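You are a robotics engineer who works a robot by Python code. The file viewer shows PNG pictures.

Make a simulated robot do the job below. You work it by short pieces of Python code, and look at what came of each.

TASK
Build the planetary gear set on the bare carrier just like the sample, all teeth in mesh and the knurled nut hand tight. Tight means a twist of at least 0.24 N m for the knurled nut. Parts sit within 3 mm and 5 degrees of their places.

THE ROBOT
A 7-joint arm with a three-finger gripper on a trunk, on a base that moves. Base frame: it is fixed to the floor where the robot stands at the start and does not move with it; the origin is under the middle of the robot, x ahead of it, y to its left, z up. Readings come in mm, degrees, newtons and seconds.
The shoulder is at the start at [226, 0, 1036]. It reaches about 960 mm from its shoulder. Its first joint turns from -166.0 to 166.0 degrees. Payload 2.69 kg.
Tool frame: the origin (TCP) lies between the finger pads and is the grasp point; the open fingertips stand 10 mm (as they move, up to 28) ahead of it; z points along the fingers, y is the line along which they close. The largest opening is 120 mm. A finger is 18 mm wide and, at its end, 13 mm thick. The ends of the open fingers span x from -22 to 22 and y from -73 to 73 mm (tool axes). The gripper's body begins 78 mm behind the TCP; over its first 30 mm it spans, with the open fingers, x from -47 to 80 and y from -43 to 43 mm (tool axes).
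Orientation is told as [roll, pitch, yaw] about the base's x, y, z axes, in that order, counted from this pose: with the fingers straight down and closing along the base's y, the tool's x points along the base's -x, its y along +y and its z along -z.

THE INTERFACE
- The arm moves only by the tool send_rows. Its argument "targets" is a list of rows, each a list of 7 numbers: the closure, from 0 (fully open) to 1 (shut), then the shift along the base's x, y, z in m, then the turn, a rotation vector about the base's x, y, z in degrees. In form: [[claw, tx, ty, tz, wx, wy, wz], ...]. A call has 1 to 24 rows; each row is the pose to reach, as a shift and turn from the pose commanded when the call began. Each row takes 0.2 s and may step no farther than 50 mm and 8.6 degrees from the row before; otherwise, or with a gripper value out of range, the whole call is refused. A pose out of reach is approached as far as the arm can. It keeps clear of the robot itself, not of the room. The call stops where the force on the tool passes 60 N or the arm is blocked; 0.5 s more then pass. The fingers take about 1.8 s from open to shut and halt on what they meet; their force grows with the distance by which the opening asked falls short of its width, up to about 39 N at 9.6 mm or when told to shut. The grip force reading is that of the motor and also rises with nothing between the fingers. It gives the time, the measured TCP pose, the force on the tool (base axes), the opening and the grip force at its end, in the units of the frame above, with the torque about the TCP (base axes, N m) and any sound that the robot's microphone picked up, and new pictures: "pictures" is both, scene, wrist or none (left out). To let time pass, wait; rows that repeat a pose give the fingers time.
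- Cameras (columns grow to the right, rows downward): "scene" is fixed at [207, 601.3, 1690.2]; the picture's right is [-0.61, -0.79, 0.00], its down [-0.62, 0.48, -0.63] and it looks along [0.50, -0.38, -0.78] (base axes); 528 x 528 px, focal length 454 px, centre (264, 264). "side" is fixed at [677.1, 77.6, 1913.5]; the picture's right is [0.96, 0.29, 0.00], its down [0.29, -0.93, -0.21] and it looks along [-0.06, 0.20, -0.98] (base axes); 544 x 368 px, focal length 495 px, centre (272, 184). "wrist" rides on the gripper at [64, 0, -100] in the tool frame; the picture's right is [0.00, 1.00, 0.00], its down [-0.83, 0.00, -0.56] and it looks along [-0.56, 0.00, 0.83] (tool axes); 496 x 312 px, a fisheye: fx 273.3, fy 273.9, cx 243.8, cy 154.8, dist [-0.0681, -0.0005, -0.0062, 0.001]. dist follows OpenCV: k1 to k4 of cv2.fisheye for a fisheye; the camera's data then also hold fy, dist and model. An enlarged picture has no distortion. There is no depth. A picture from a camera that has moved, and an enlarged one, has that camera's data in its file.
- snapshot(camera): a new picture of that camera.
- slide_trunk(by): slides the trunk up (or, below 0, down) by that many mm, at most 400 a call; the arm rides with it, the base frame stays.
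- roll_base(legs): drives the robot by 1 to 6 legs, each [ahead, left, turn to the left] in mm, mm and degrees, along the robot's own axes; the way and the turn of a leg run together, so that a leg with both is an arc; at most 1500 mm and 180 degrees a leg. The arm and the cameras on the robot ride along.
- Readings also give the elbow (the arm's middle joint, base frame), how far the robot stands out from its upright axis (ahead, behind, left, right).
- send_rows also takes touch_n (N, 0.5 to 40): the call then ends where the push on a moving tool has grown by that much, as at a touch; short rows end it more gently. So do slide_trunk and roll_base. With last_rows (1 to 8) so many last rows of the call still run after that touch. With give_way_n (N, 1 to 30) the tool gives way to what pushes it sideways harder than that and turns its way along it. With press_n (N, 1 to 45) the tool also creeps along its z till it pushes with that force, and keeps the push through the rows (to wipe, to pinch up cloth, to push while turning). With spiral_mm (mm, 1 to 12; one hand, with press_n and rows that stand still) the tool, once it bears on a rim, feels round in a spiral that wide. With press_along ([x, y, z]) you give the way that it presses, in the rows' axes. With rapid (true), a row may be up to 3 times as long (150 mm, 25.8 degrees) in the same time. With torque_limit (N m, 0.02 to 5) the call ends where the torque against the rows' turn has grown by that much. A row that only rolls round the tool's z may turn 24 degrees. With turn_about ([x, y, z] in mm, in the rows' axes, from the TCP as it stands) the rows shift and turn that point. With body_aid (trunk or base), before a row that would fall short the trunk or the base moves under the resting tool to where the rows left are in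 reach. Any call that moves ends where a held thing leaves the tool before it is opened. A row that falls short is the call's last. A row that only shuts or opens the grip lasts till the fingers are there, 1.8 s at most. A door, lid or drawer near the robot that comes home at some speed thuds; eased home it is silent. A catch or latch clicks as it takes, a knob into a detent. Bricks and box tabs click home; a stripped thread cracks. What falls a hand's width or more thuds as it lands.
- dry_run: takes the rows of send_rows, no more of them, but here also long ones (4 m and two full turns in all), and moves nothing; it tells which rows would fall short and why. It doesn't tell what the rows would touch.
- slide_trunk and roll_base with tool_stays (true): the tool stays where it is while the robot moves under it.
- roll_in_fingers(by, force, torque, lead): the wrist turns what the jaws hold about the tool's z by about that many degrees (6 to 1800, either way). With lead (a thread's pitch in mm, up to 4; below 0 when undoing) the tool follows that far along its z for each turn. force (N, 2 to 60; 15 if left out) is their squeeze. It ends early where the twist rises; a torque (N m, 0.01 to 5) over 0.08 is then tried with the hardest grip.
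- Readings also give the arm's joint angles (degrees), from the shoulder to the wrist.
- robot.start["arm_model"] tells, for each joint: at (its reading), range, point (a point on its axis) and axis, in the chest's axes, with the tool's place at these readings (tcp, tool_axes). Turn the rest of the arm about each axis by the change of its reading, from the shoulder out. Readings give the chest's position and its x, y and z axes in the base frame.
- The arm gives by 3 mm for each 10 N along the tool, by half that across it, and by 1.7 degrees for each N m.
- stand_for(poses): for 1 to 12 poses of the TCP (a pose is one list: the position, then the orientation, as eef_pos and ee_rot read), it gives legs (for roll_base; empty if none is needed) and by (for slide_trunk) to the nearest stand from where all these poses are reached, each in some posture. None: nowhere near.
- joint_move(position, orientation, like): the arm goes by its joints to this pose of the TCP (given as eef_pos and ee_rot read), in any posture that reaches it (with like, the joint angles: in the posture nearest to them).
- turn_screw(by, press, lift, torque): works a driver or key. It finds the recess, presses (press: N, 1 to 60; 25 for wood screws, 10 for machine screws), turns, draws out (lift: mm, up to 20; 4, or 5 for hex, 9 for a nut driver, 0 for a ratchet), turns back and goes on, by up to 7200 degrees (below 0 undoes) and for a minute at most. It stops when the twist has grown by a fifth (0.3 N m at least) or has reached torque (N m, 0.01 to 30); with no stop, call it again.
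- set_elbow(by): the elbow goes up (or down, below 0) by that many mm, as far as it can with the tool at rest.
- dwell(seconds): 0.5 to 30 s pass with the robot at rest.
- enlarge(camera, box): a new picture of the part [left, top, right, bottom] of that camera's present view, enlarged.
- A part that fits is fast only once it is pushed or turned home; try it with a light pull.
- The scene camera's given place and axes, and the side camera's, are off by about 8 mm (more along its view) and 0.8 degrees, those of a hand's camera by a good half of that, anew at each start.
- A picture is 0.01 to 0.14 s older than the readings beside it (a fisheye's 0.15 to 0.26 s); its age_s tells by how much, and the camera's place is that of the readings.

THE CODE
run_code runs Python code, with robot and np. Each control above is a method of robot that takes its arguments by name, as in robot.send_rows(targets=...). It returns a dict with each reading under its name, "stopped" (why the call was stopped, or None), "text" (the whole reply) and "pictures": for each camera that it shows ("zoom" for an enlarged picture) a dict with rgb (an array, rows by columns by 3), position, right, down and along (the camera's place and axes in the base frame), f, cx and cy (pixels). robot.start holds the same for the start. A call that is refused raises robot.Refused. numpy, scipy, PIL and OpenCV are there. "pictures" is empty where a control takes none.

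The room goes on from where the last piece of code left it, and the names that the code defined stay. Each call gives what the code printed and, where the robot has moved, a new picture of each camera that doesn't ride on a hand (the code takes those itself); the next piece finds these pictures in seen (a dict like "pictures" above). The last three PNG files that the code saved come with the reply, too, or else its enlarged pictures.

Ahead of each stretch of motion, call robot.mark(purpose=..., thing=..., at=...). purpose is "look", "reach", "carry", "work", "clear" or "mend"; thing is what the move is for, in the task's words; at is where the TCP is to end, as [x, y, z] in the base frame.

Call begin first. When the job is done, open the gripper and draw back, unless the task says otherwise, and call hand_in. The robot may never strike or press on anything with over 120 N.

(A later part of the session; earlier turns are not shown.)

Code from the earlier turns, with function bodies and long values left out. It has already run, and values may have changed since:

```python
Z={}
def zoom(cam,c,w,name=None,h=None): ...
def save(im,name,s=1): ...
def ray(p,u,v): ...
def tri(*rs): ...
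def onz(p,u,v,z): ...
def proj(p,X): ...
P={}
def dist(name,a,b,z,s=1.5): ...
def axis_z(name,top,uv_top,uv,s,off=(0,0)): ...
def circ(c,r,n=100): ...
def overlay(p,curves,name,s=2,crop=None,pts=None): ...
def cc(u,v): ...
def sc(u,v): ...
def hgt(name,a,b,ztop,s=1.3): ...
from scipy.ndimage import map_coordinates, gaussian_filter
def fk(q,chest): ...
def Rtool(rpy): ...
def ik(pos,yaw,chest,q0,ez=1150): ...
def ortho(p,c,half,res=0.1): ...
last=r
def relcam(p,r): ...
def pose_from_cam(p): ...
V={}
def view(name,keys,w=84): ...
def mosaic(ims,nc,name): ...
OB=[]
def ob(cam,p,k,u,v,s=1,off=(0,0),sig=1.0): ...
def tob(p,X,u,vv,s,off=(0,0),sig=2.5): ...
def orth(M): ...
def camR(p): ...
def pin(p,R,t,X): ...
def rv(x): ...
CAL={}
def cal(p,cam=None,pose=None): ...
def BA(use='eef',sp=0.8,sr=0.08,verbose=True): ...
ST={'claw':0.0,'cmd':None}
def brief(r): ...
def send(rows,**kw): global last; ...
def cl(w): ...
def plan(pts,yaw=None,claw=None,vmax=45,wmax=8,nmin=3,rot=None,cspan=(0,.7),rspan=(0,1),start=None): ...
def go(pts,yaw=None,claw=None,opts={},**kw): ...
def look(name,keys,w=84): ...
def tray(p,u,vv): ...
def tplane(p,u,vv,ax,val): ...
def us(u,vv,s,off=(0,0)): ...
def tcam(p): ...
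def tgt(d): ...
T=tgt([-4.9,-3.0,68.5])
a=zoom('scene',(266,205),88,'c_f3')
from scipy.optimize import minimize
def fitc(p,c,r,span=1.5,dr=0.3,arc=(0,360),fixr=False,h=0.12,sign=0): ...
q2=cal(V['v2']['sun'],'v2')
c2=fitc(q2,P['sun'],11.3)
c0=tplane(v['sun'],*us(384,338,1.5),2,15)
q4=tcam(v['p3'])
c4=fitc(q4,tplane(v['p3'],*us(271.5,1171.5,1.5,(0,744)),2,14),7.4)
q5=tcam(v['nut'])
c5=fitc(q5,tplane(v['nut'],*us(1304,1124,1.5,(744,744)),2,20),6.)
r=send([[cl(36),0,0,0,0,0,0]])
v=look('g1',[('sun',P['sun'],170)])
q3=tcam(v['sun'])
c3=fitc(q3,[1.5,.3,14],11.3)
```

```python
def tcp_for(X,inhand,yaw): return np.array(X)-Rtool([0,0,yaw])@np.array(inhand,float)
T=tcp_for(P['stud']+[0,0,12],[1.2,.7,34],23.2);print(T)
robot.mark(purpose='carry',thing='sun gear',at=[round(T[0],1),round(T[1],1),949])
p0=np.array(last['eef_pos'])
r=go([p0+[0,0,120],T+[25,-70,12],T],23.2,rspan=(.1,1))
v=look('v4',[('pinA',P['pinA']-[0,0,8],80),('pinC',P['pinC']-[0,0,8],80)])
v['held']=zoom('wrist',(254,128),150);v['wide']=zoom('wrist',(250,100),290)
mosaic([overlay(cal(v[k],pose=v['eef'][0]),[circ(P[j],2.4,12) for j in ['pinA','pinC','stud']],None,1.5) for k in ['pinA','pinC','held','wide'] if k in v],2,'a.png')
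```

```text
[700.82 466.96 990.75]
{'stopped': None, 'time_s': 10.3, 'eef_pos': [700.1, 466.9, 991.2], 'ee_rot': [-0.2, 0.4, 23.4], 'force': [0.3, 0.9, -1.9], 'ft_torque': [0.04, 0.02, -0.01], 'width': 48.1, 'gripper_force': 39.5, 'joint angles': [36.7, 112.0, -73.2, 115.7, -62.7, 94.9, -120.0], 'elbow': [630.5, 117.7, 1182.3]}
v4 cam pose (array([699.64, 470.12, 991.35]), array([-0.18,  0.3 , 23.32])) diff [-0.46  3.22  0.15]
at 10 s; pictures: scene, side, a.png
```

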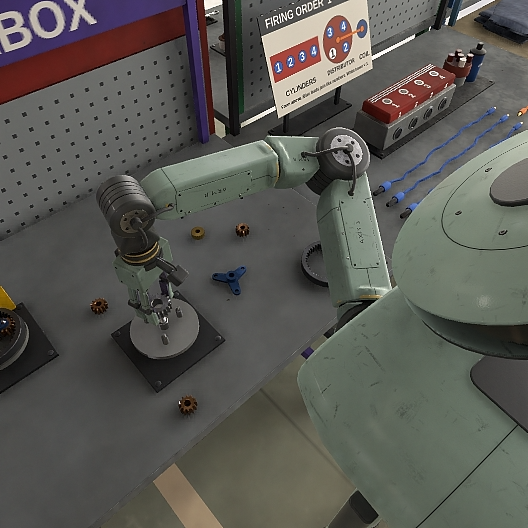

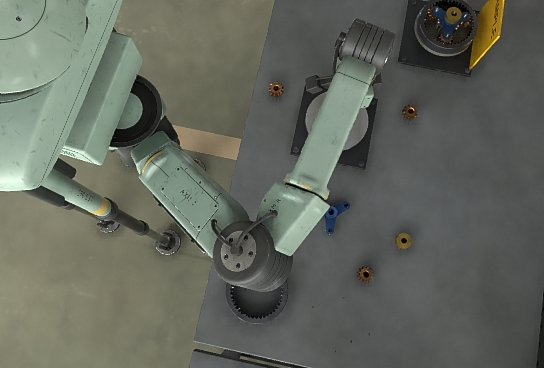

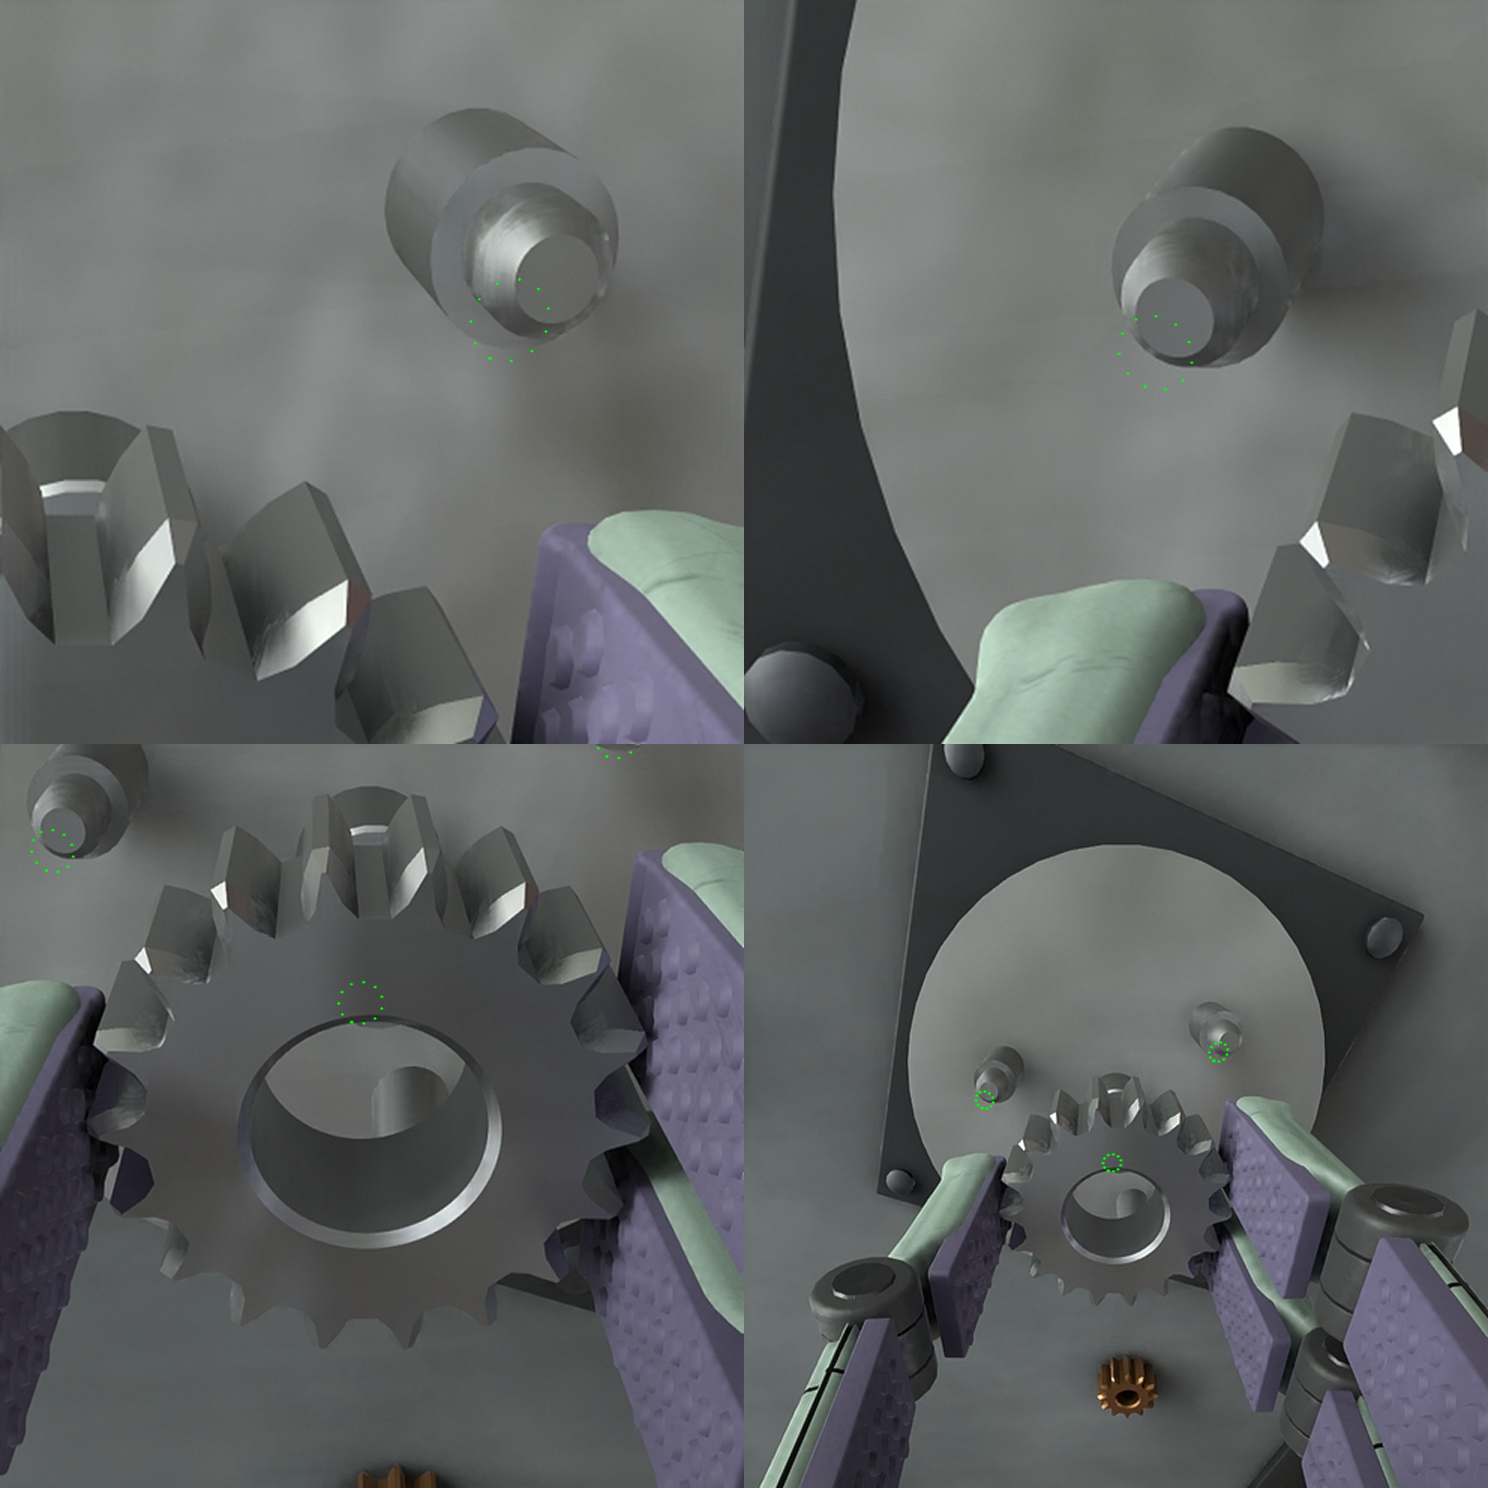

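```python
v=V['v4']
def addc(vn,key,pt,uv,r,z=None,sig=1.0,span=.6,add=True):
    p=V[vn][key];q=cal(p,pose=V[vn]['eef'][0]);c=fitc(q,onz(q,*uv,P[pt][2] if z is None else z),r,span=span);print(pt,c)
    if add: OB.append((vn,p,pt,*proj(q,c[0])[0],sig))
    return c
addc('v4','pinA','pinA',us(557,278,1.5),2.5);addc('v4','pinC','pinC',us(1174,318,1.5,(744,0)),2.5);addc('v4','pinA','Ash',us(525,248,1.5),6,sig=1.5)
v['p2']=zoom('wrist',tuple(proj(cal(v['full']),P['p2'])[0]),70)
q=cal(v['wide'],pose=v['eef'][0]);X=onz(q,*us(1128,1396.5,1.5,(744,744)),P['p2'][2]);q=cal(v['p2'],pose=v['eef'][0])
c=addc('v4','p2','p2',proj(q,X)[0],7.28)
ob('v4',v['wide'],'rivSE',1384,937,1.5,(744,744),sig=1.5)
overlay(q,[circ(c[0],c[1],30)],'a.png',2)
BA(use='pose',sp=1.0,verbose=False);BA(sp=1.0)
def fitm(p,c,circles,free='xyz',h=0.12,span=1.0,tilt=False):
    """rigid fit of coaxial circles (r,dz) ; returns centre"""
    im=gaussian_filter(np.log(p['rgb'].astype(float)+12),(0.8,0.8,0))
    t=np.radians(np.arange(0,360,3));cs=np.stack([np.cos(t),np.sin(t),0*t],1)
    A=np.vstack([cs*(r-h)+[0,0,dz] for r,dz in circles]);B=np.vstack([cs*(r+h)+[0,0,dz] for r,dz in circles]);n=len(A)
    c=np.array(c,float);d=(c-p['position'])/(c-p['position'])[2]
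    def cen(x): return c+[x[0],x[1],0]+(d*x[2]*3 if 'z' in free else 0)
    def score(x):
        uv=proj(p,np.vstack([A,B])+cen(x))
        a=np.stack([map_coordinates(im[...,k],[uv[:,1],uv[:,0]],order=1,mode='nearest') for k in range(3)],1)
        g=np.linalg.norm(a[n:]-a[:n],axis=1);return -np.mean(g/(g+.15))
    g=np.arange(-span,span+.01,.15)
    cand=sorted([(score([a,b,0]),a,b,0) for a in g for b in g])[:3]
    best=min([minimize(score,x[1:],method='Nelder-Mead',options={'initial_simplex':np.array(x[1:])+np.vstack([np.zeros(3),np.eye(3)*.1]),'xatol':.005,'fatol':1e-5}) for x in cand],key=lambda s:s.fun)
    return cen(best.x),-best.fun
q=tcam(v['held'])
print(fitc(q,[1.2,.8,15],10.3,span=.5))
H,s_=fitm(q,[1.2,.8,14],[(11.3,0),(10.3,1)]);print('held',H,s_)
overlay(q,[circ(H,11.3,40),circ(H+[0,0,1],10.3,40),circ(H+[0,0,19],10.3,40),circ(H+[0,0,20],24.4,120),circ(H,19.375,120)],'b.png',2)
Rt,tt=CAL['tool']['v4']
for k in ['stud','shoulder','pinA','pinB','pinC']: print(k,Rt.T@(P[k]-tt),'world offset from gear',P[k]-(tt+Rt@H))
```

```text
pinA (array([662.5 , 484.4 , 928.79]), np.float64(2.5340095928230744), np.float64(0.6603396250076865))
pinC (array([699.78, 430.41, 928.79]), np.float64(2.5454926609928585), np.float64(0.729402311004417))
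Ash (array([662.4 , 484.14, 919.57]), np.float64(6.032778701978263), np.float64(0.5256850027686306))
p2 (array([848.96, 546.84, 867.83]), np.float64(6.979999602226886), np.float64(0.4381719921362024))
cost 45.0434153770895 n 112 table 847.3855473680367 0.9230133786557619
scene [-1.78  1.89 -1.78 -0.19  0.32  0.15] side [-3.88 -1.47  3.26  0.14  0.13 -0.01]
wrist [ 53.45  -3.61 -84.61] [0.3  0.58 0.17] [0.33 0.36 0.34 0.13 0.15 0.13]
v1 [-2.07 -2.99 -0.35 -0.04  0.23 -0.04]
v2 [-0.41  0.59  0.44  0.04 -0.02 -0.05]
v3 [ 0.74  2.58  0.35 -0.01 -0.    0.04]
v4 [ 1.62 -0.52 -0.42  0.04 -0.1   0.04]
res v1 p3 [-2.1   0.33]
res v1 pinA [2.11 1.02]
TO [ 0.99  0.5   0.72 -0.48 -0.61  0.19 -0.31 -0.33 -0.33  0.21 -0.07 -0.3   0.41  0.48  0.46 -0.78  0.    0.01  0.04 -0.39  0.15  0.17  0.35 -0.44
  2.33 -0.88  3.09 -0.55 -0.64 -1.21 -0.03 -1.56  0.08 -1.32]
cost 42.78505634516509 n 112 table 847.7232928977234 0.9152330698754811
scene [-0.41 -1.4  -3.25 -0.19  0.32  0.16] side [-3.56 -2.97  1.58  0.11  0.12  0.01]
wrist [ 53.42  -3.62 -84.59] [0.3  0.59 0.15] [0.33 0.36 0.34 0.13 0.15 0.13]
v1 [-1.6  -2.5  -0.77 -0.05  0.22 -0.04]
v2 [-0.8   0.62  1.27  0.05 -0.01 -0.04]
v3 [ 0.95  1.45  0.02 -0.02 -0.    0.04]
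v4 [ 1.58 -0.15 -0.35  0.05 -0.1   0.04]
Abase [664.47 484.05 898.66] [1.2  1.11 1.63]
Ash [664.21 483.85 919.74] [0.98 0.98 0.95]
base [698.42 468.29 898.87] [1.18 1.07 1.63]
nut [908.03 262.03 861.07] [0.93 0.76 1.01]
p1 [547.77 511.81 867.71] [1.18 1.15 0.95]
p2 [852.24 548.45 867.55] [1.22 1.19 0.95]
p3 [847.35 170.14 867.56] [0.8  0.71 0.91]
pinA [664.29 483.99 929.14] [0.98 0.98 0.88]
pinB [729.07 489.48 929.14] [0.99 0.99 0.89]
pinC [701.47 430.55 929.14] [0.9  0.86 0.89]
ring [640.19  69.41 864.83] [1.04 1.14 1.83]
rivNE [766.05 548.27 858.03] [1.33 1.26 1.74]
rivSE [618.24 535.58 858.31] [1.2  1.22 1.46]
shoulder [698.23 468.01 918.75] [0.95 0.94 0.97]
spi [743.6  275.06 865.65] [0.77 0.69 1.05]
spot1 [702.86 313.99 847.9 ] [0.8  0.74 0.95]
spot2 [615.05  65.47 847.74] [0.81 0.92 0.95]
spot3 [817.71 110.67 847.82] [0.77 0.74 0.94]
stud [698.25 467.99 945.03] [0.94 0.93 0.89]
sun [853.94  88.97 867.77] [0.85 0.78 0.94]
res v1 p3 [-2.15  0.33]
res v1 pinA [2.07 1.02]
TO [ 0.95  0.46  0.67 -0.5  -0.59  0.21 -0.3  -0.31 -0.33  0.23 -0.07 -0.27  0.38  0.45  0.42 -0.79  0.02  0.02  0.04 -0.37  0.15  0.19  0.34 -0.42
  2.42 -0.88  3.15 -0.58 -0.66 -1.06 -0.06 -1.43 -0.05 -1.13]
(array([ 0.82,  0.58, 15.  ]), np.float64(10.497660345026157), np.float64(0.7893476460439671))
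held [ 1.85  0.49 12.02] 0.7234207614871998
stud [ 2.51  2.63 45.82] world offset from gear [ -1.51   1.56 -33.8 ]
shoulder [ 2.43  2.74 72.1 ] world offset from gear [ -1.53   1.58 -60.08]
pinA [27.29 30.84 61.7 ] world offset from gear [-35.47  17.57 -49.69]
pinB [-34.36  10.2   61.56] world offset from gear [ 29.3   23.06 -49.69]
pinC [ 14.34 -32.96  61.86] world offset from gear [  1.71 -35.88 -49.69]
at 10 s; pictures: a.png, b.png
```

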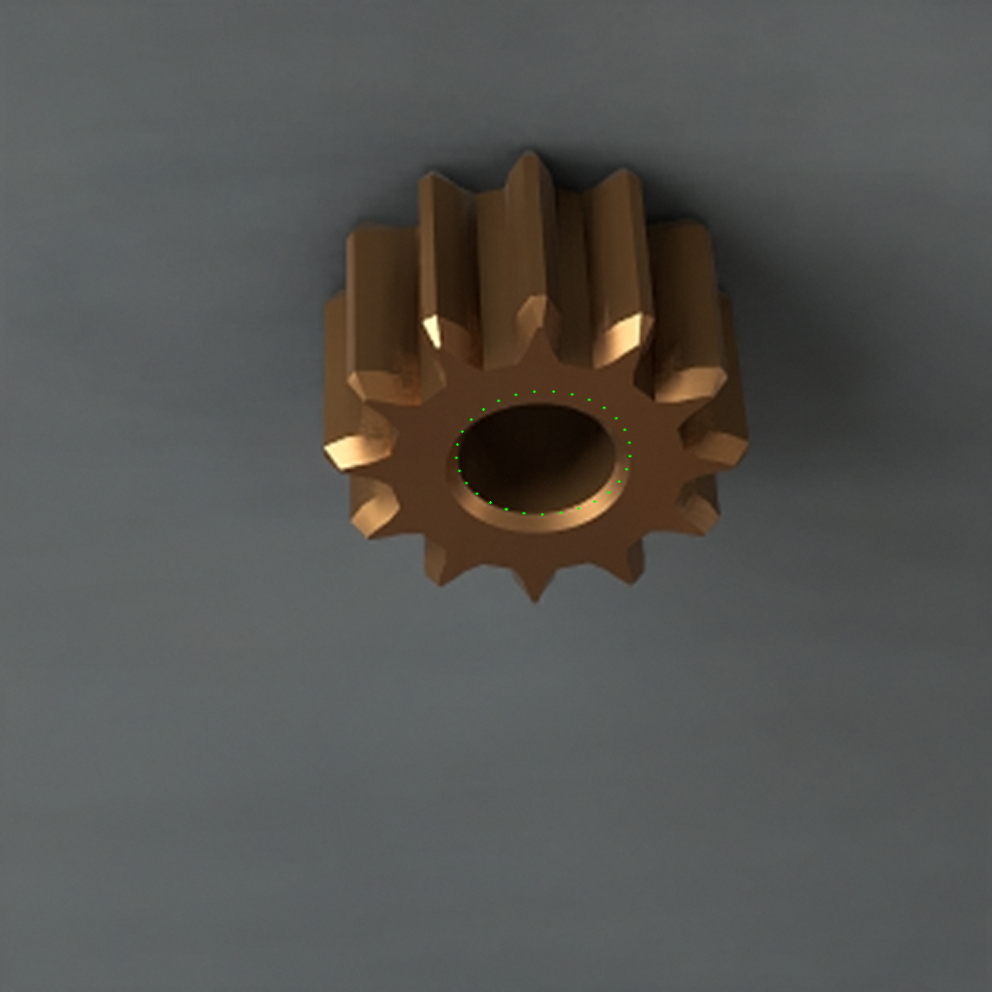

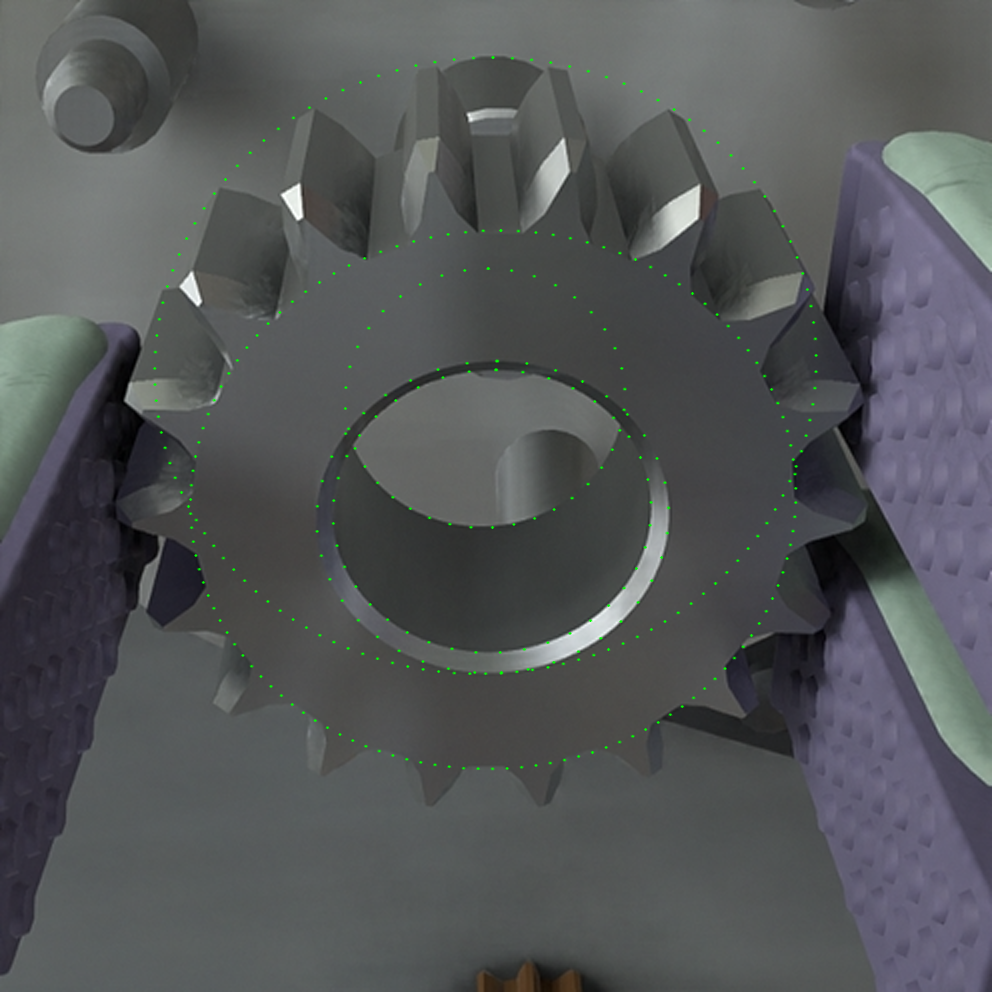

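```python
OB[:]=[o for o in OB if not(o[0]=='v4' and o[2]=='p2')]
PL=[(7.3,0),(6.3,1)];SU=[(11.3,0),(10.3,1)]
q=cal(v['p2'],'v4');c,s_=fitm(q,onz(q,*us(538,464,2),867.6),PL,free='xy',span=.45);print(c,s_,proj(q,c)*2)
OB.append(('v4',v['p2'],'p2',*proj(q,c)[0],1.0))
BA(sp=1.0,verbose=False)
for n,k in [('v3','sun'),('g1','sun'),('v4','held'),('v4','wide')]:
    p=V[n][k];print(n,p['f'],p['cx'],p['cy'],fitm(tcam(p),[1.5,.5,13],SU))
for w in (100,120,150,170,200):
    p=zoom('wrist',(254,128),w);print(w,p['f'],p['cx'],p['cy'],fitm(tcam(p),[1.5,.5,13],SU))
print(fitm(tcam(V['v2']['sun']),[-4.9,-2.4,82],SU))
save(np.hstack([V['g1']['full']['rgb'][40:230,150:360],V['v4']['full']['rgb'][40:230,150:360]]),'a.png',4)
```

```text
[854.01 548.71 867.6 ] 0.5308148629391243 [[536.18 469.38]]
cost 40.278253022660735 n 112 table 848.1204431798976 0.9231054635192781
scene [-0.37 -1.41 -3.46 -0.21  0.31  0.16] side [-4.15 -2.96  1.43  0.11  0.1   0.  ]
wrist [ 53.11  -3.74 -84.77] [0.26 0.75 0.11] [0.3  0.36 0.33 0.13 0.13 0.13]
v1 [-1.44 -2.62 -0.58 -0.06  0.11 -0.06]
v2 [-0.79  0.59  1.39  0.05 -0.02 -0.05]
v3 [ 0.8   1.51  0.15 -0.01 -0.    0.03]
v4 [ 1.67 -0.12 -0.76  0.04 -0.04  0.07]
res v1 p3 [-2.24  0.49]
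TO [ 0.98  0.31  0.64 -0.58 -0.66  0.15 -0.32 -0.36 -0.34  0.2  -0.06 -0.26  0.46  0.38  0.42 -0.79 -0.01  0.03  0.03 -0.36  0.14  0.22  0.34 -0.34
  2.35 -1.14  3.08 -0.88 -0.75 -1.03 -0.15 -1.41 -0.16 -1.12]
v3 743.8 228.8 297.2 (array([ 1.38,  0.13, 14.25]), np.float64(0.7651707407809584))
g1 743.8 235.6 300.0 (array([ 1.76,  0.5 , 12.14]), np.float64(0.7333222587476953))
v4 847.6 211.9 338.0 (array([ 1.79,  0.47, 12.06]), np.float64(0.7225221827369537))
v4 350.4 233.3 347.3 (array([ 1.82,  0.44, 12.1 ]), np.float64(0.6074424539584354))
100 1311.0 195.9 381.4 (array([ 1.77,  0.49, 12.1 ]), np.float64(0.7543975638082083))
120 1080.6 203.9 359.5 (array([ 1.81,  0.52, 11.92]), np.float64(0.7415587670052495))
150 847.6 211.9 338.0 (array([ 1.79,  0.47, 12.05]), np.float64(0.7222000324597443))
170 735.9 215.5 327.8 (array([ 1.78,  0.49, 12.04]), np.float64(0.7102706571149471))
200 608.7 219.2 316.8 (array([ 1.8 ,  0.48, 12.03]), np.float64(0.6827960338668019))
(array([-5.15, -2.3 , 82.34]), np.float64(0.7852260993984923))
at 10 s; pictures: a.png
```

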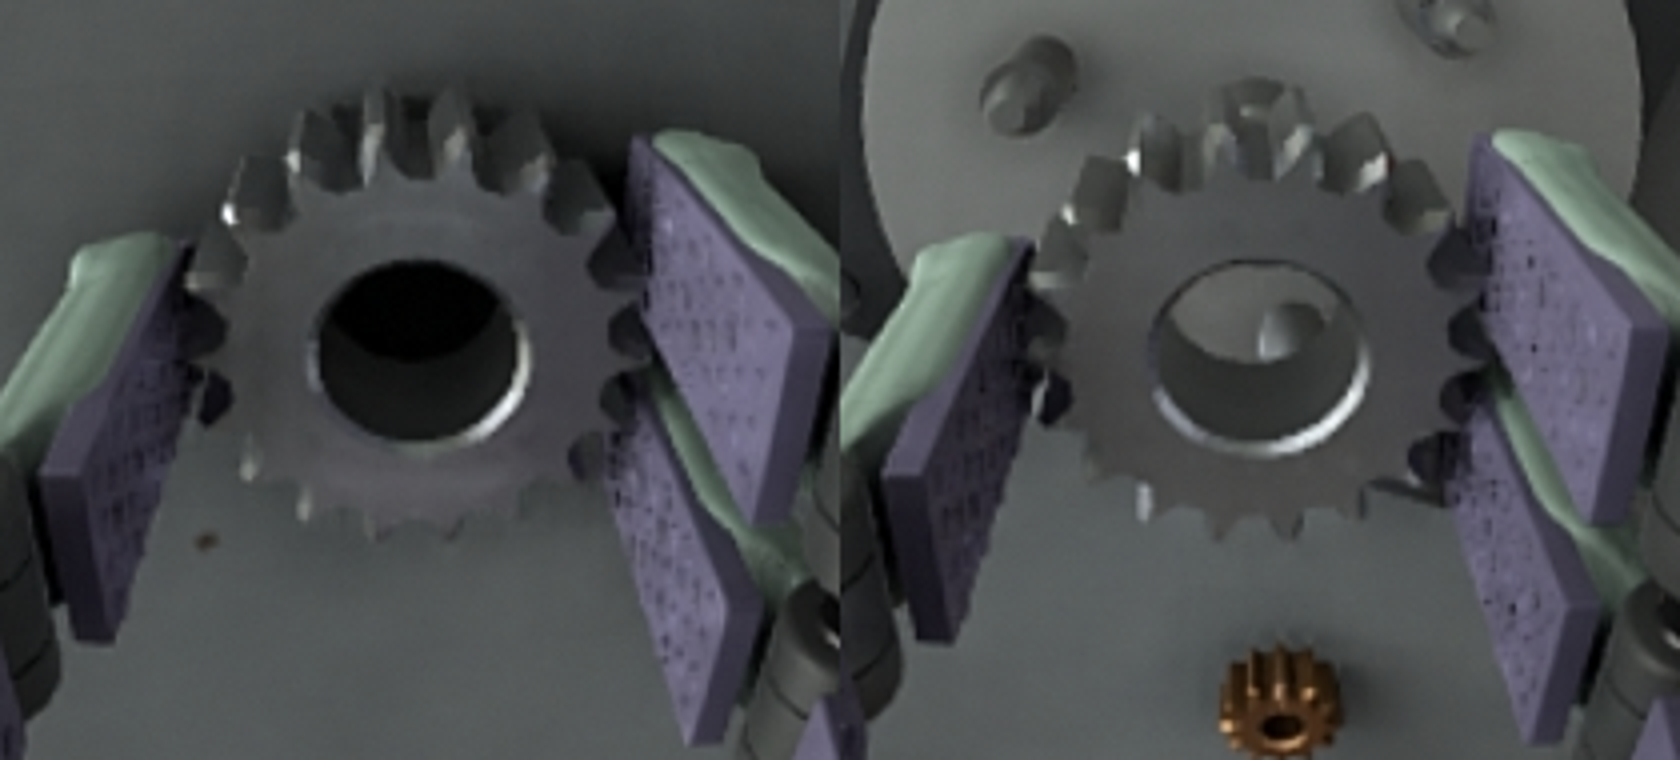

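```python
print('tips',tplane(v['held'],*us(139,328,2),0,9),tplane(v['held'],*us(849,142,2),0,22))
H=np.array([1.8,.48,12.05])
Rt,tt=CAL['tool']['v4']
angs=[np.degrees(np.arctan2(*(P['pin'+k]-P['stud'])[1::-1])) for k in 'ABC'];print(angs,[np.linalg.norm((P['pin'+k]-P['stud'])[:2]) for k in 'ABC'])
T=tcp_for(P['shoulder']+[0,0,7.5],H+[0,0,20],23.3);d=T-tt;print(d)
p0=np.array(last['eef_pos'])
r=go([p0+[d[0],d[1],-8],p0+d],23.3,vmax=12)
def look_car(name,pins='AC',held=150,w=80):
    q=cal(robot.snapshot(camera='wrist')['pictures']['wrist'],pose=last['eef_pos'])
    v=look(name,[])
    for k in pins:
        uv=proj(q,P['pin'+k]-[0,0,4])[0]
        v['pin'+k]=zoom('wrist',(float(uv[0]),float(max(uv[1],w*.32))),w)
    if held: v['held']=zoom('wrist',(254,120),held)
    v['wide']=zoom('wrist',(250,100),290)
    return v
v=look_car('v5')
for k in ['pinA','pinC']:
    q=cal(v[k],pose=v['eef'][0]);c,s_=fitm(q,P[k],[(2.53,0),(6,-9.5)],free='xy',span=3.5);print(k,c,s_,c-P[k])
    v[k+'im']=overlay(q,[circ(c,2.53,20),circ(c-[0,0,9.5],6,30)],None,1.5)
mosaic([v['pinAim'],v['pinCim'],overlay(v['held'],[],None,1.5),overlay(v['wide'],[],None,1.5)],2,'a.png')
```

```text
tips [  9.   -23.84  27.4 ] [22.   23.85 27.69]
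[np.float64(154.83381855545554), np.float64(34.84759703630125), np.float64(-85.14291032394411)] [np.float64(37.48697281937711), np.float64(37.55884359569787), np.float64(37.450149078490355)]
[ -1.87   1.36 -31.84]
{'stopped': None, 'time_s': 11.3, 'eef_pos': [699.7, 469.3, 958.4], 'ee_rot': [0.1, 0.0, 23.3], 'force': [0.6, 0.5, -2.3], 'ft_torque': [0.0, 0.0, 0.04], 'width': 48.1, 'gripper_force': 39.1, 'joint angles': [36.8, 109.9, -76.1, 118.7, -66.1, 91.9, -118.6], 'elbow': [633.0, 112.8, 1165.6]}
v5 cam pose (array([698.32, 470.33, 959.12]), array([ 0.02, -0.1 , 23.33])) diff [-1.38  1.03  0.72]
pinA [663.4  483.28 929.39] 0.3948288858034477 [-0.75 -0.52  0.  ]
pinC [699.13 431.77 929.38] 0.5197868031159639 [-2.12  1.23  0.  ]
at 11 s; pictures: scene, side, a.png
```

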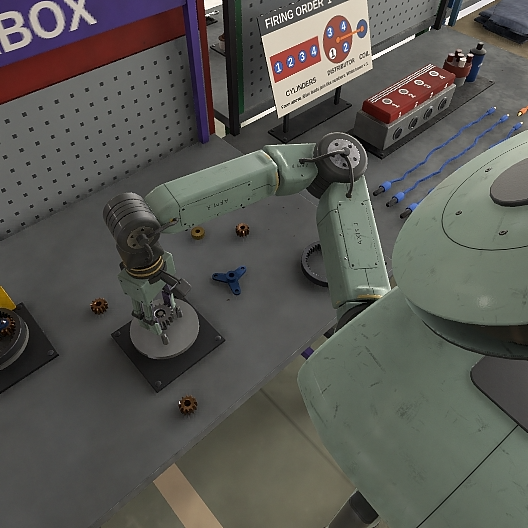

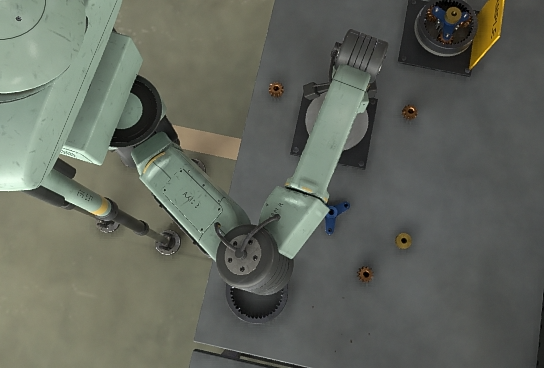

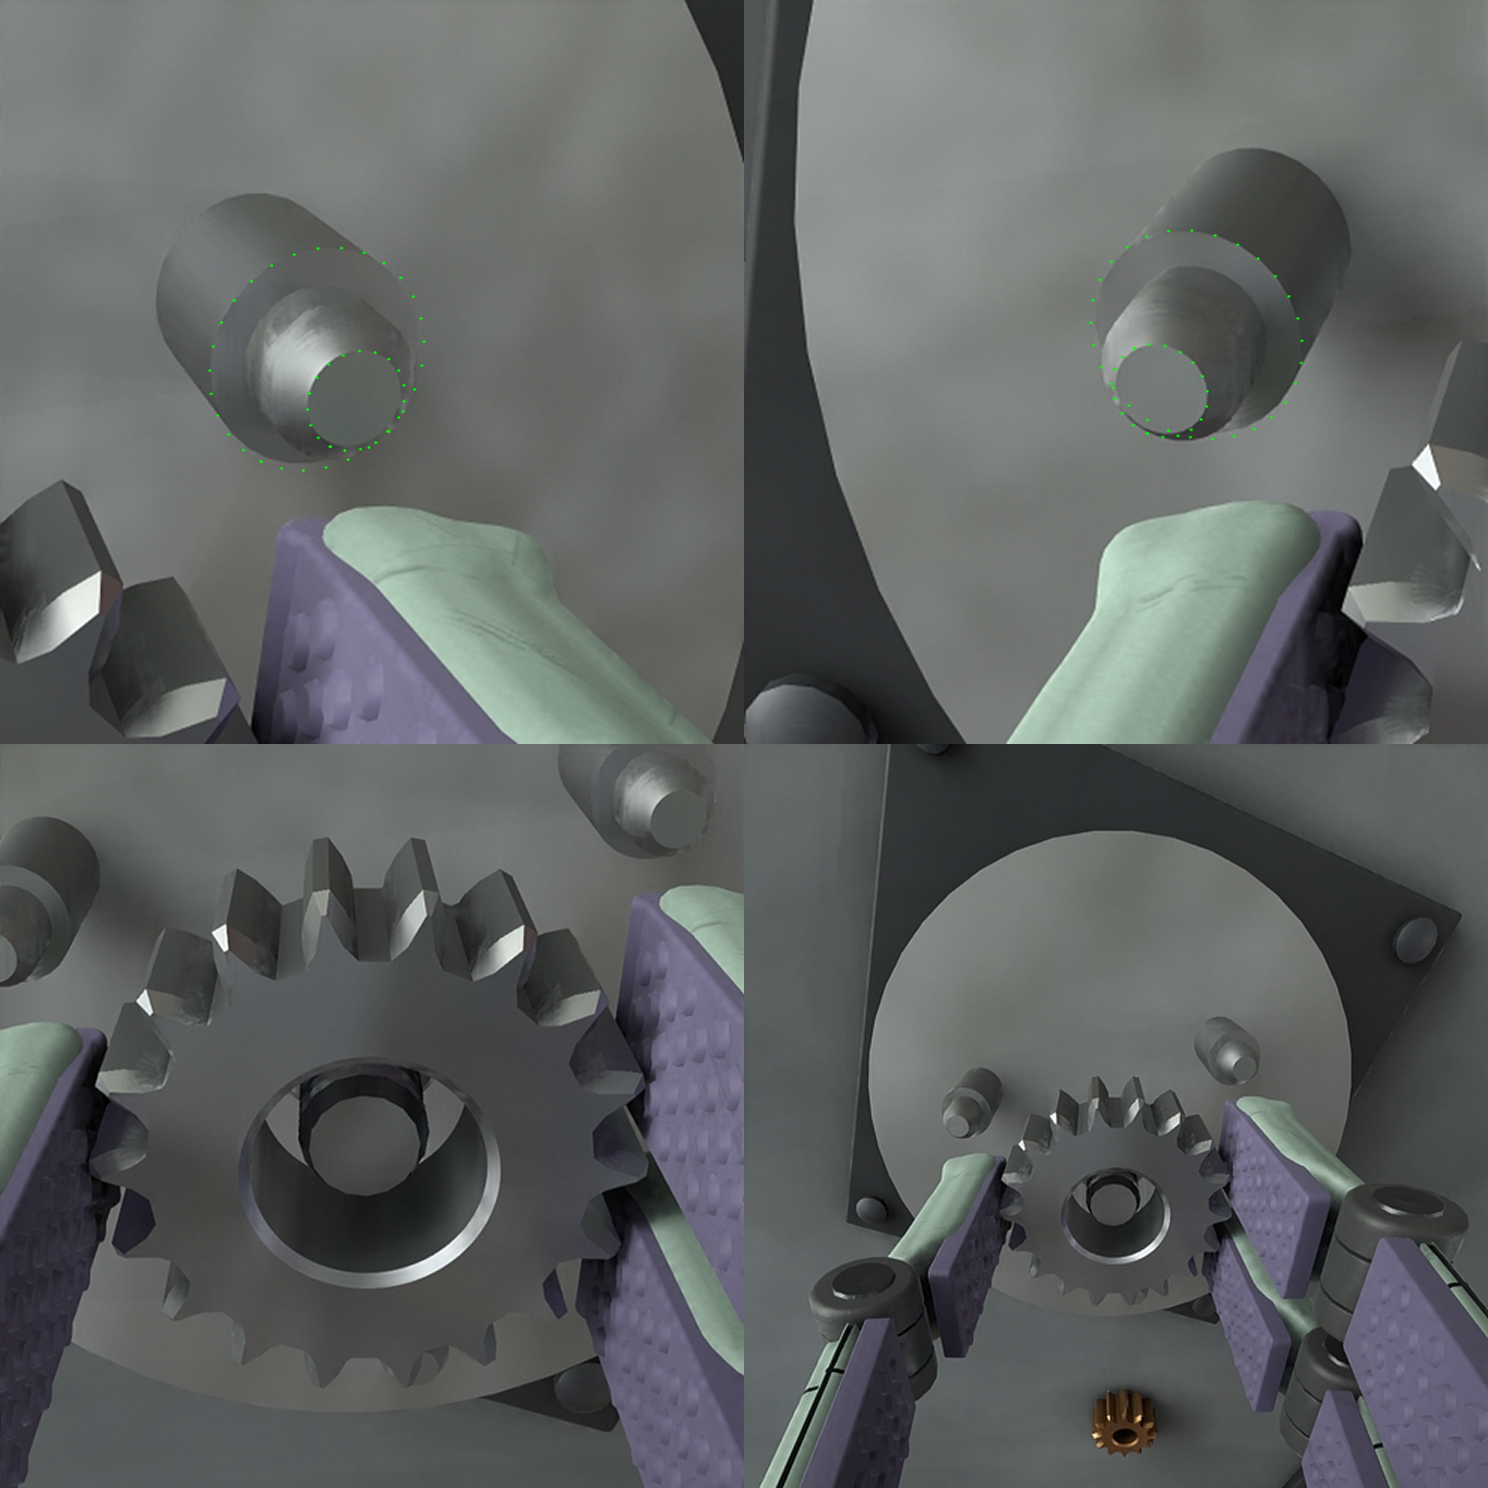

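```python
addc('v5','pinA','pinA',us(355,398,1.5),2.5,span=.3);addc('v5','pinC','pinC',us(1161,389,1.5,(744,0)),2.5,span=.3);addc('v5','held','stud',us(366,1145,1.5,(0,744)),4.8,span=.4)
ob('v5',v['wide'],'rivSE',1416,940,1.5,(744,744),sig=1.5);ob('v5',v['wide'],'p2',1124.5,1437,1.5,(744,744),sig=1)
BA(sp=1.0,verbose=False)
Rt,tt=CAL['tool']['v5'];H=fitm(tcam(v['held']),H,SU)[0];print(H)
for k in ['stud','shoulder','pinA','pinB','pinC']: print(k,P[k],Rt.T@(P[k]-tt),'world offset from gear',P[k]-(tt+Rt@H))
q=tcam(v['wide']);c=Rt.T@(P['shoulder']-[0,0,20]-tt);print(c,fitc(q,c,68,span=1,dr=1.2,h=.4))
```

```text
pinA (array([663.33, 483.11, 929.39]), np.float64(2.408334260278516), np.float64(0.660195486044787))
pinC (array([698.99, 431.84, 929.38]), np.float64(2.410313046688789), np.float64(0.7628048197578614))
stud (array([695.72, 467.65, 945.31]), np.float64(4.748104804276123), np.float64(0.877829464678255))
cost 46.07337268978907 n 122 table 847.2914552077038 0.8968405566228608
scene [-1.1  -0.41 -3.85 -0.25  0.31  0.17] side [-3.84 -2.27  1.88  0.06  0.12  0.02]
wrist [ 53.16  -3.71 -84.77] [0.29 0.73 0.1 ] [0.3  0.34 0.33 0.13 0.13 0.12]
v1 [-1.69 -2.52 -0.99 -0.06  0.13 -0.06]
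v2 [-0.8   0.59  0.94  0.05 -0.02 -0.05]
v3 [ 0.81  1.45 -0.39 -0.02 -0.    0.03]
v4 [ 1.48  0.27 -1.65  0.03 -0.03  0.06]
v5 [ 0.22 -0.41  3.51  0.01 -0.02  0.02]
res v1 p3 [-2.12  0.46]
TO [ 1.03  0.25  0.68 -0.65 -0.65  0.21 -0.34 -0.31 -0.35  0.24 -0.09 -0.24  0.52  0.32  0.46 -0.86  0.02  0.07  0.04 -0.34  0.14  0.24  0.32 -0.34
  2.46 -1.2   3.21 -0.92 -0.72 -1.13 -0.11 -1.49 -0.09 -1.28]
[ 1.78  0.5  12.02]
stud [697.91 468.25 944.43] [ 2.13  0.2  17.48] world offset from gear [-0.2  -0.41 -5.46]
shoulder [697.9  468.25 918.14] [ 2.2   0.2  43.77] world offset from gear [ -0.22  -0.4  -31.75]
pinA [663.98 484.17 928.46] [27.01 28.26 33.41] world offset from gear [-34.14  15.52 -21.43]
pinB [728.76 489.73 928.47] [-34.67   7.69  33.51] world offset from gear [ 30.65  21.07 -21.42]
pinC [701.08 430.91 928.46] [ 14.05 -35.34  33.41] world offset from gear [  2.97 -37.74 -21.43]
[ 2.24  0.19 63.77] (array([ 2.67,  0.01, 63.77]), np.float64(67.66130446953541), np.float64(0.6862023406730212))
at 11 s; pictures: none, as the robot has not moved
```

```python
p=zoom('wrist',(254,120),150);print(p['position'],v['held']['position'],p['age_s'])
for pp in (v['held'],p):
    print(fitm(tcam(pp),[2.13,.2,17.48],[(4.9,0)],span=2.5))
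a=zoom('scene',(163,318),88,'c_f5');save(a['rgb'],'b.png',2)
save(np.hstack([v['held']['rgb'],p['rgb']]),'a.png',1.5)
```

```text
[ 638.4  442.7 1057.7] [ 638.4  442.7 1057.7] 0.229
(array([ 2.81,  0.17, 16.13]), np.float64(0.8493702443247065))
(array([ 2.81,  0.17, 16.13]), np.float64(0.8490588584058))
at 11 s; pictures: b.png, a.png
```

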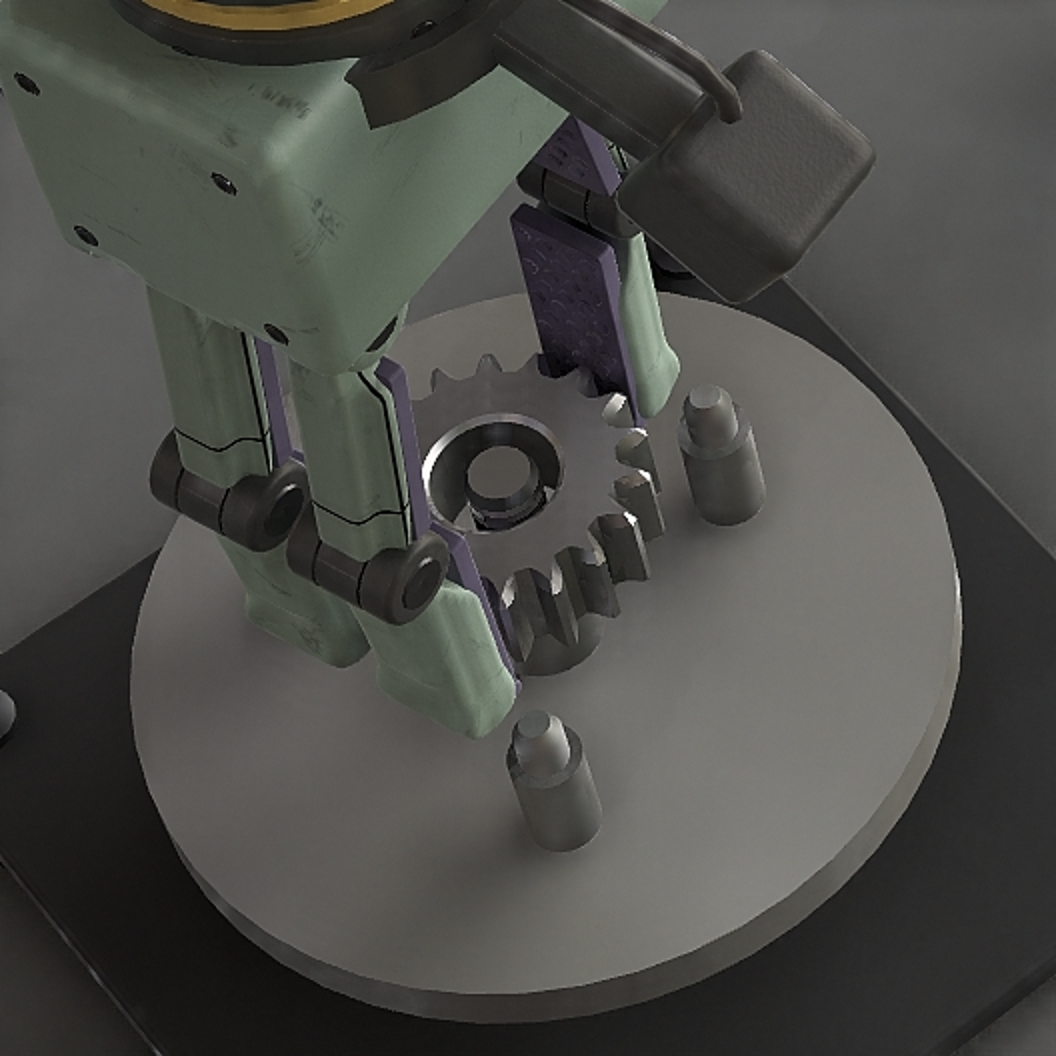

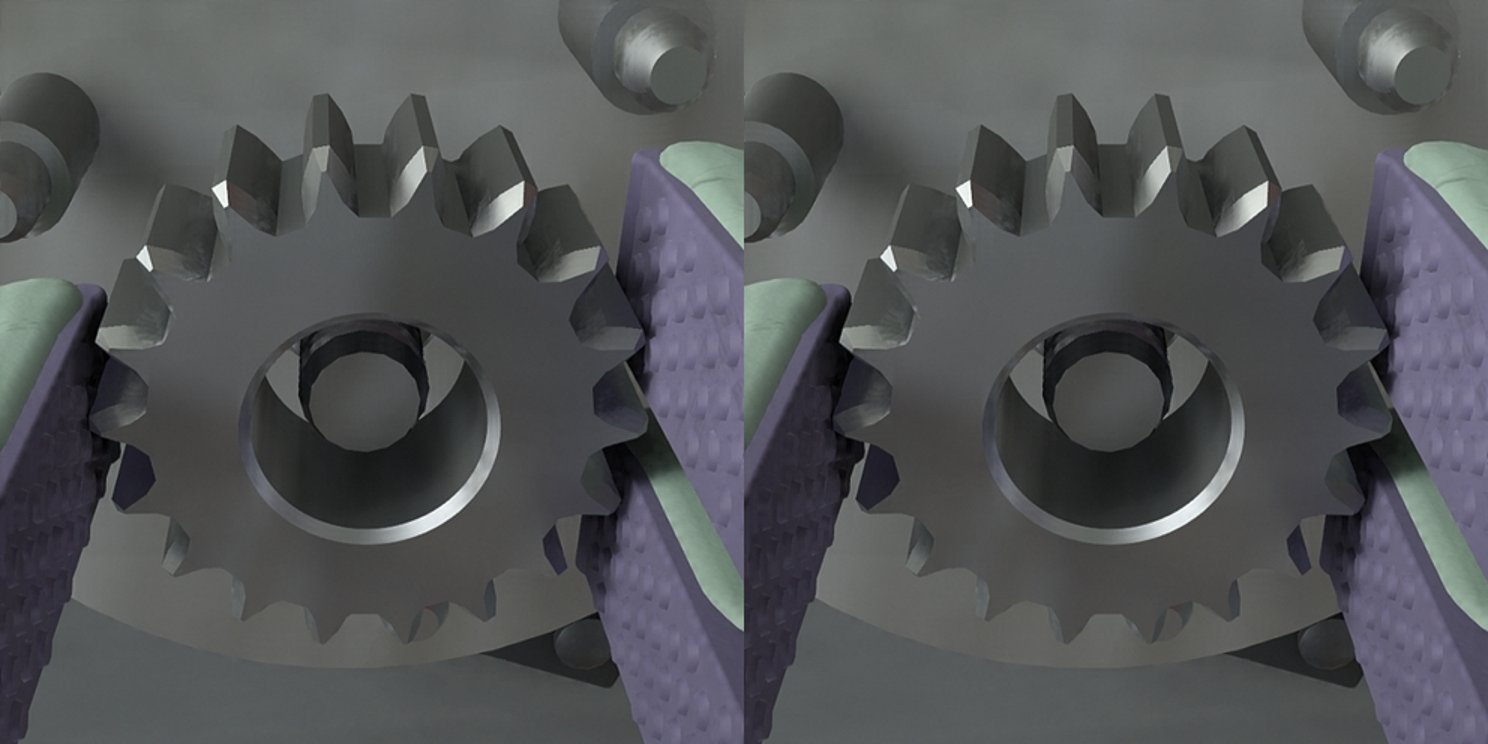

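```python
q=cal(Z['c_f5'],'scene');G=tt+Rt@H
X,e=tri(ray(q,*us(494,473,2)),(G,np.array([0,0,1.])));c,s_=fitm(q,X,SU,free='xy');print(X,e,c,s_)
print(tri(ray(q,*proj(q,c)[0]),(G,np.array([0,0,1.]))),G)
print(proj(q,P['stud'])*2+.5,proj(q,P['pinA'])*2+.5)
print(last['text'])
```

```text
[698.15 468.8  944.59] [0.15, 0.15] [696.94 469.58 944.59] 0.5544801943432615
(array([698.19, 468.94, 942.59]), [0.29, 0.29]) [698.11 468.65 949.89]
[[498.88 472.49]] [[533.82 723.4 ]]
time_s: 11.3
eef_pos: [699.7, 469.3, 958.4]
ee_rot: [0.1, 0.0, 23.3]
force: [0.6, 0.5, -2.3]
ft_torque: [0.0, 0.0, 0.04]
width: 48.1
gripper_force: 39.1
joint angles: [36.8, 109.9, -76.1, 118.7, -66.1, 91.9, -118.6]
elbow: [633.0, 112.8, 1165.6]
joints allow a turn about the tool's z of: [290.0, -60.0]
trunk travel left (down, up): [-613.0, 0.0]
robot x, y, heading: [120.4, 287.8, -0.0]
stands out: [630.0, 306.0, 306.0, 306.0]
chest position: [245.1, 286.6, 1035.7]
chest axes: [[1.0, 0.0019, -0.0001], [-0.0019, 1.0, -0.0001], [0.0001, 0.0001, 1.0]]
at 11 s; pictures: none, as the robot has not moved
```

```python
def rel(d,n=3,claw=None,w=(0,0,0),hold=1,**kw):
    c0=ST['claw'];c1=c0 if claw is None else claw
    u=(np.arange(n)+.5)/n;vel=np.sin(np.pi/2*np.clip(np.minimum(u,1-u)/.3,0,1));s=np.cumsum(vel)/vel.sum()
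    rows=[[c0+(c1-c0)*a,*(np.array(d)*a/1000),*(np.array(w)*a)] for a in s];rows+=[rows[-1]]*hold
    r=send(rows,**kw);brief(r);return r
def go(pts,yaw=None,claw=None,opts={},hold=1,**kw):
    rows=plan(pts,yaw,claw,**kw);rows=np.vstack([rows]+[rows[-1:]]*hold);assert len(rows)<=24,len(rows)
    r=send(rows,**opts);brief(r);return r
r=rel([-0.1,-0.3,-10],4,touch_n=6,hold=2);print(r['text'])
v=look_car('v6')
mosaic([overlay(v[k],[],None,1.5) for k in ['pinA','pinC','held','wide']],2,'a.png')
a=zoom('scene',(163,318),88,'c_f6');save(a['rgb'],'b.png',2)
```

```text
{'stopped': None, 'time_s': 12.7, 'eef_pos': [698.5, 467.7, 949.8], 'ee_rot': [0.1, 0.0, 23.3], 'force': [-0.2, -0.3, -2.0], 'ft_torque': [0.0, 0.0, -0.02], 'width': 48.1, 'gripper_force': 38.9, 'joint angles': [36.8, 109.2, -77.2, 119.4, -67.1, 91.1, -118.4], 'elbow': [635.2, 113.2, 1162.7]}
time_s: 12.7
eef_pos: [698.5, 467.7, 949.8]
ee_rot: [0.1, 0.0, 23.3]
force: [-0.2, -0.3, -2.0]
mean force: [0.06, -0.05, -1.84]
ft_torque: [0.0, 0.0, -0.02]
width: 48.1
gripper_force: 38.9
joint angles: [36.8, 109.2, -77.2, 119.4, -67.1, 91.1, -118.4]
elbow: [635.2, 113.2, 1162.7]
joints allow a turn about the tool's z of: [290.0, -60.0]
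trunk travel left (down, up): [-613.0, 0.0]
robot x, y, heading: [120.4, 287.8, -0.0]
stands out: [630.0, 306.0, 306.0, 306.0]
chest position: [245.1, 286.6, 1035.7]
chest axes: [[1.0, 0.0019, -0.0001], [-0.0019, 1.0, 0.0], [0.0001, 0.0, 1.0]]
v6 cam pose (array([699.34, 469.67, 948.74]), array([ 0.01, -0.12, 23.38])) diff [ 0.84  1.97 -1.06]
at 13 s; pictures: scene, side, a.png, b.png
```

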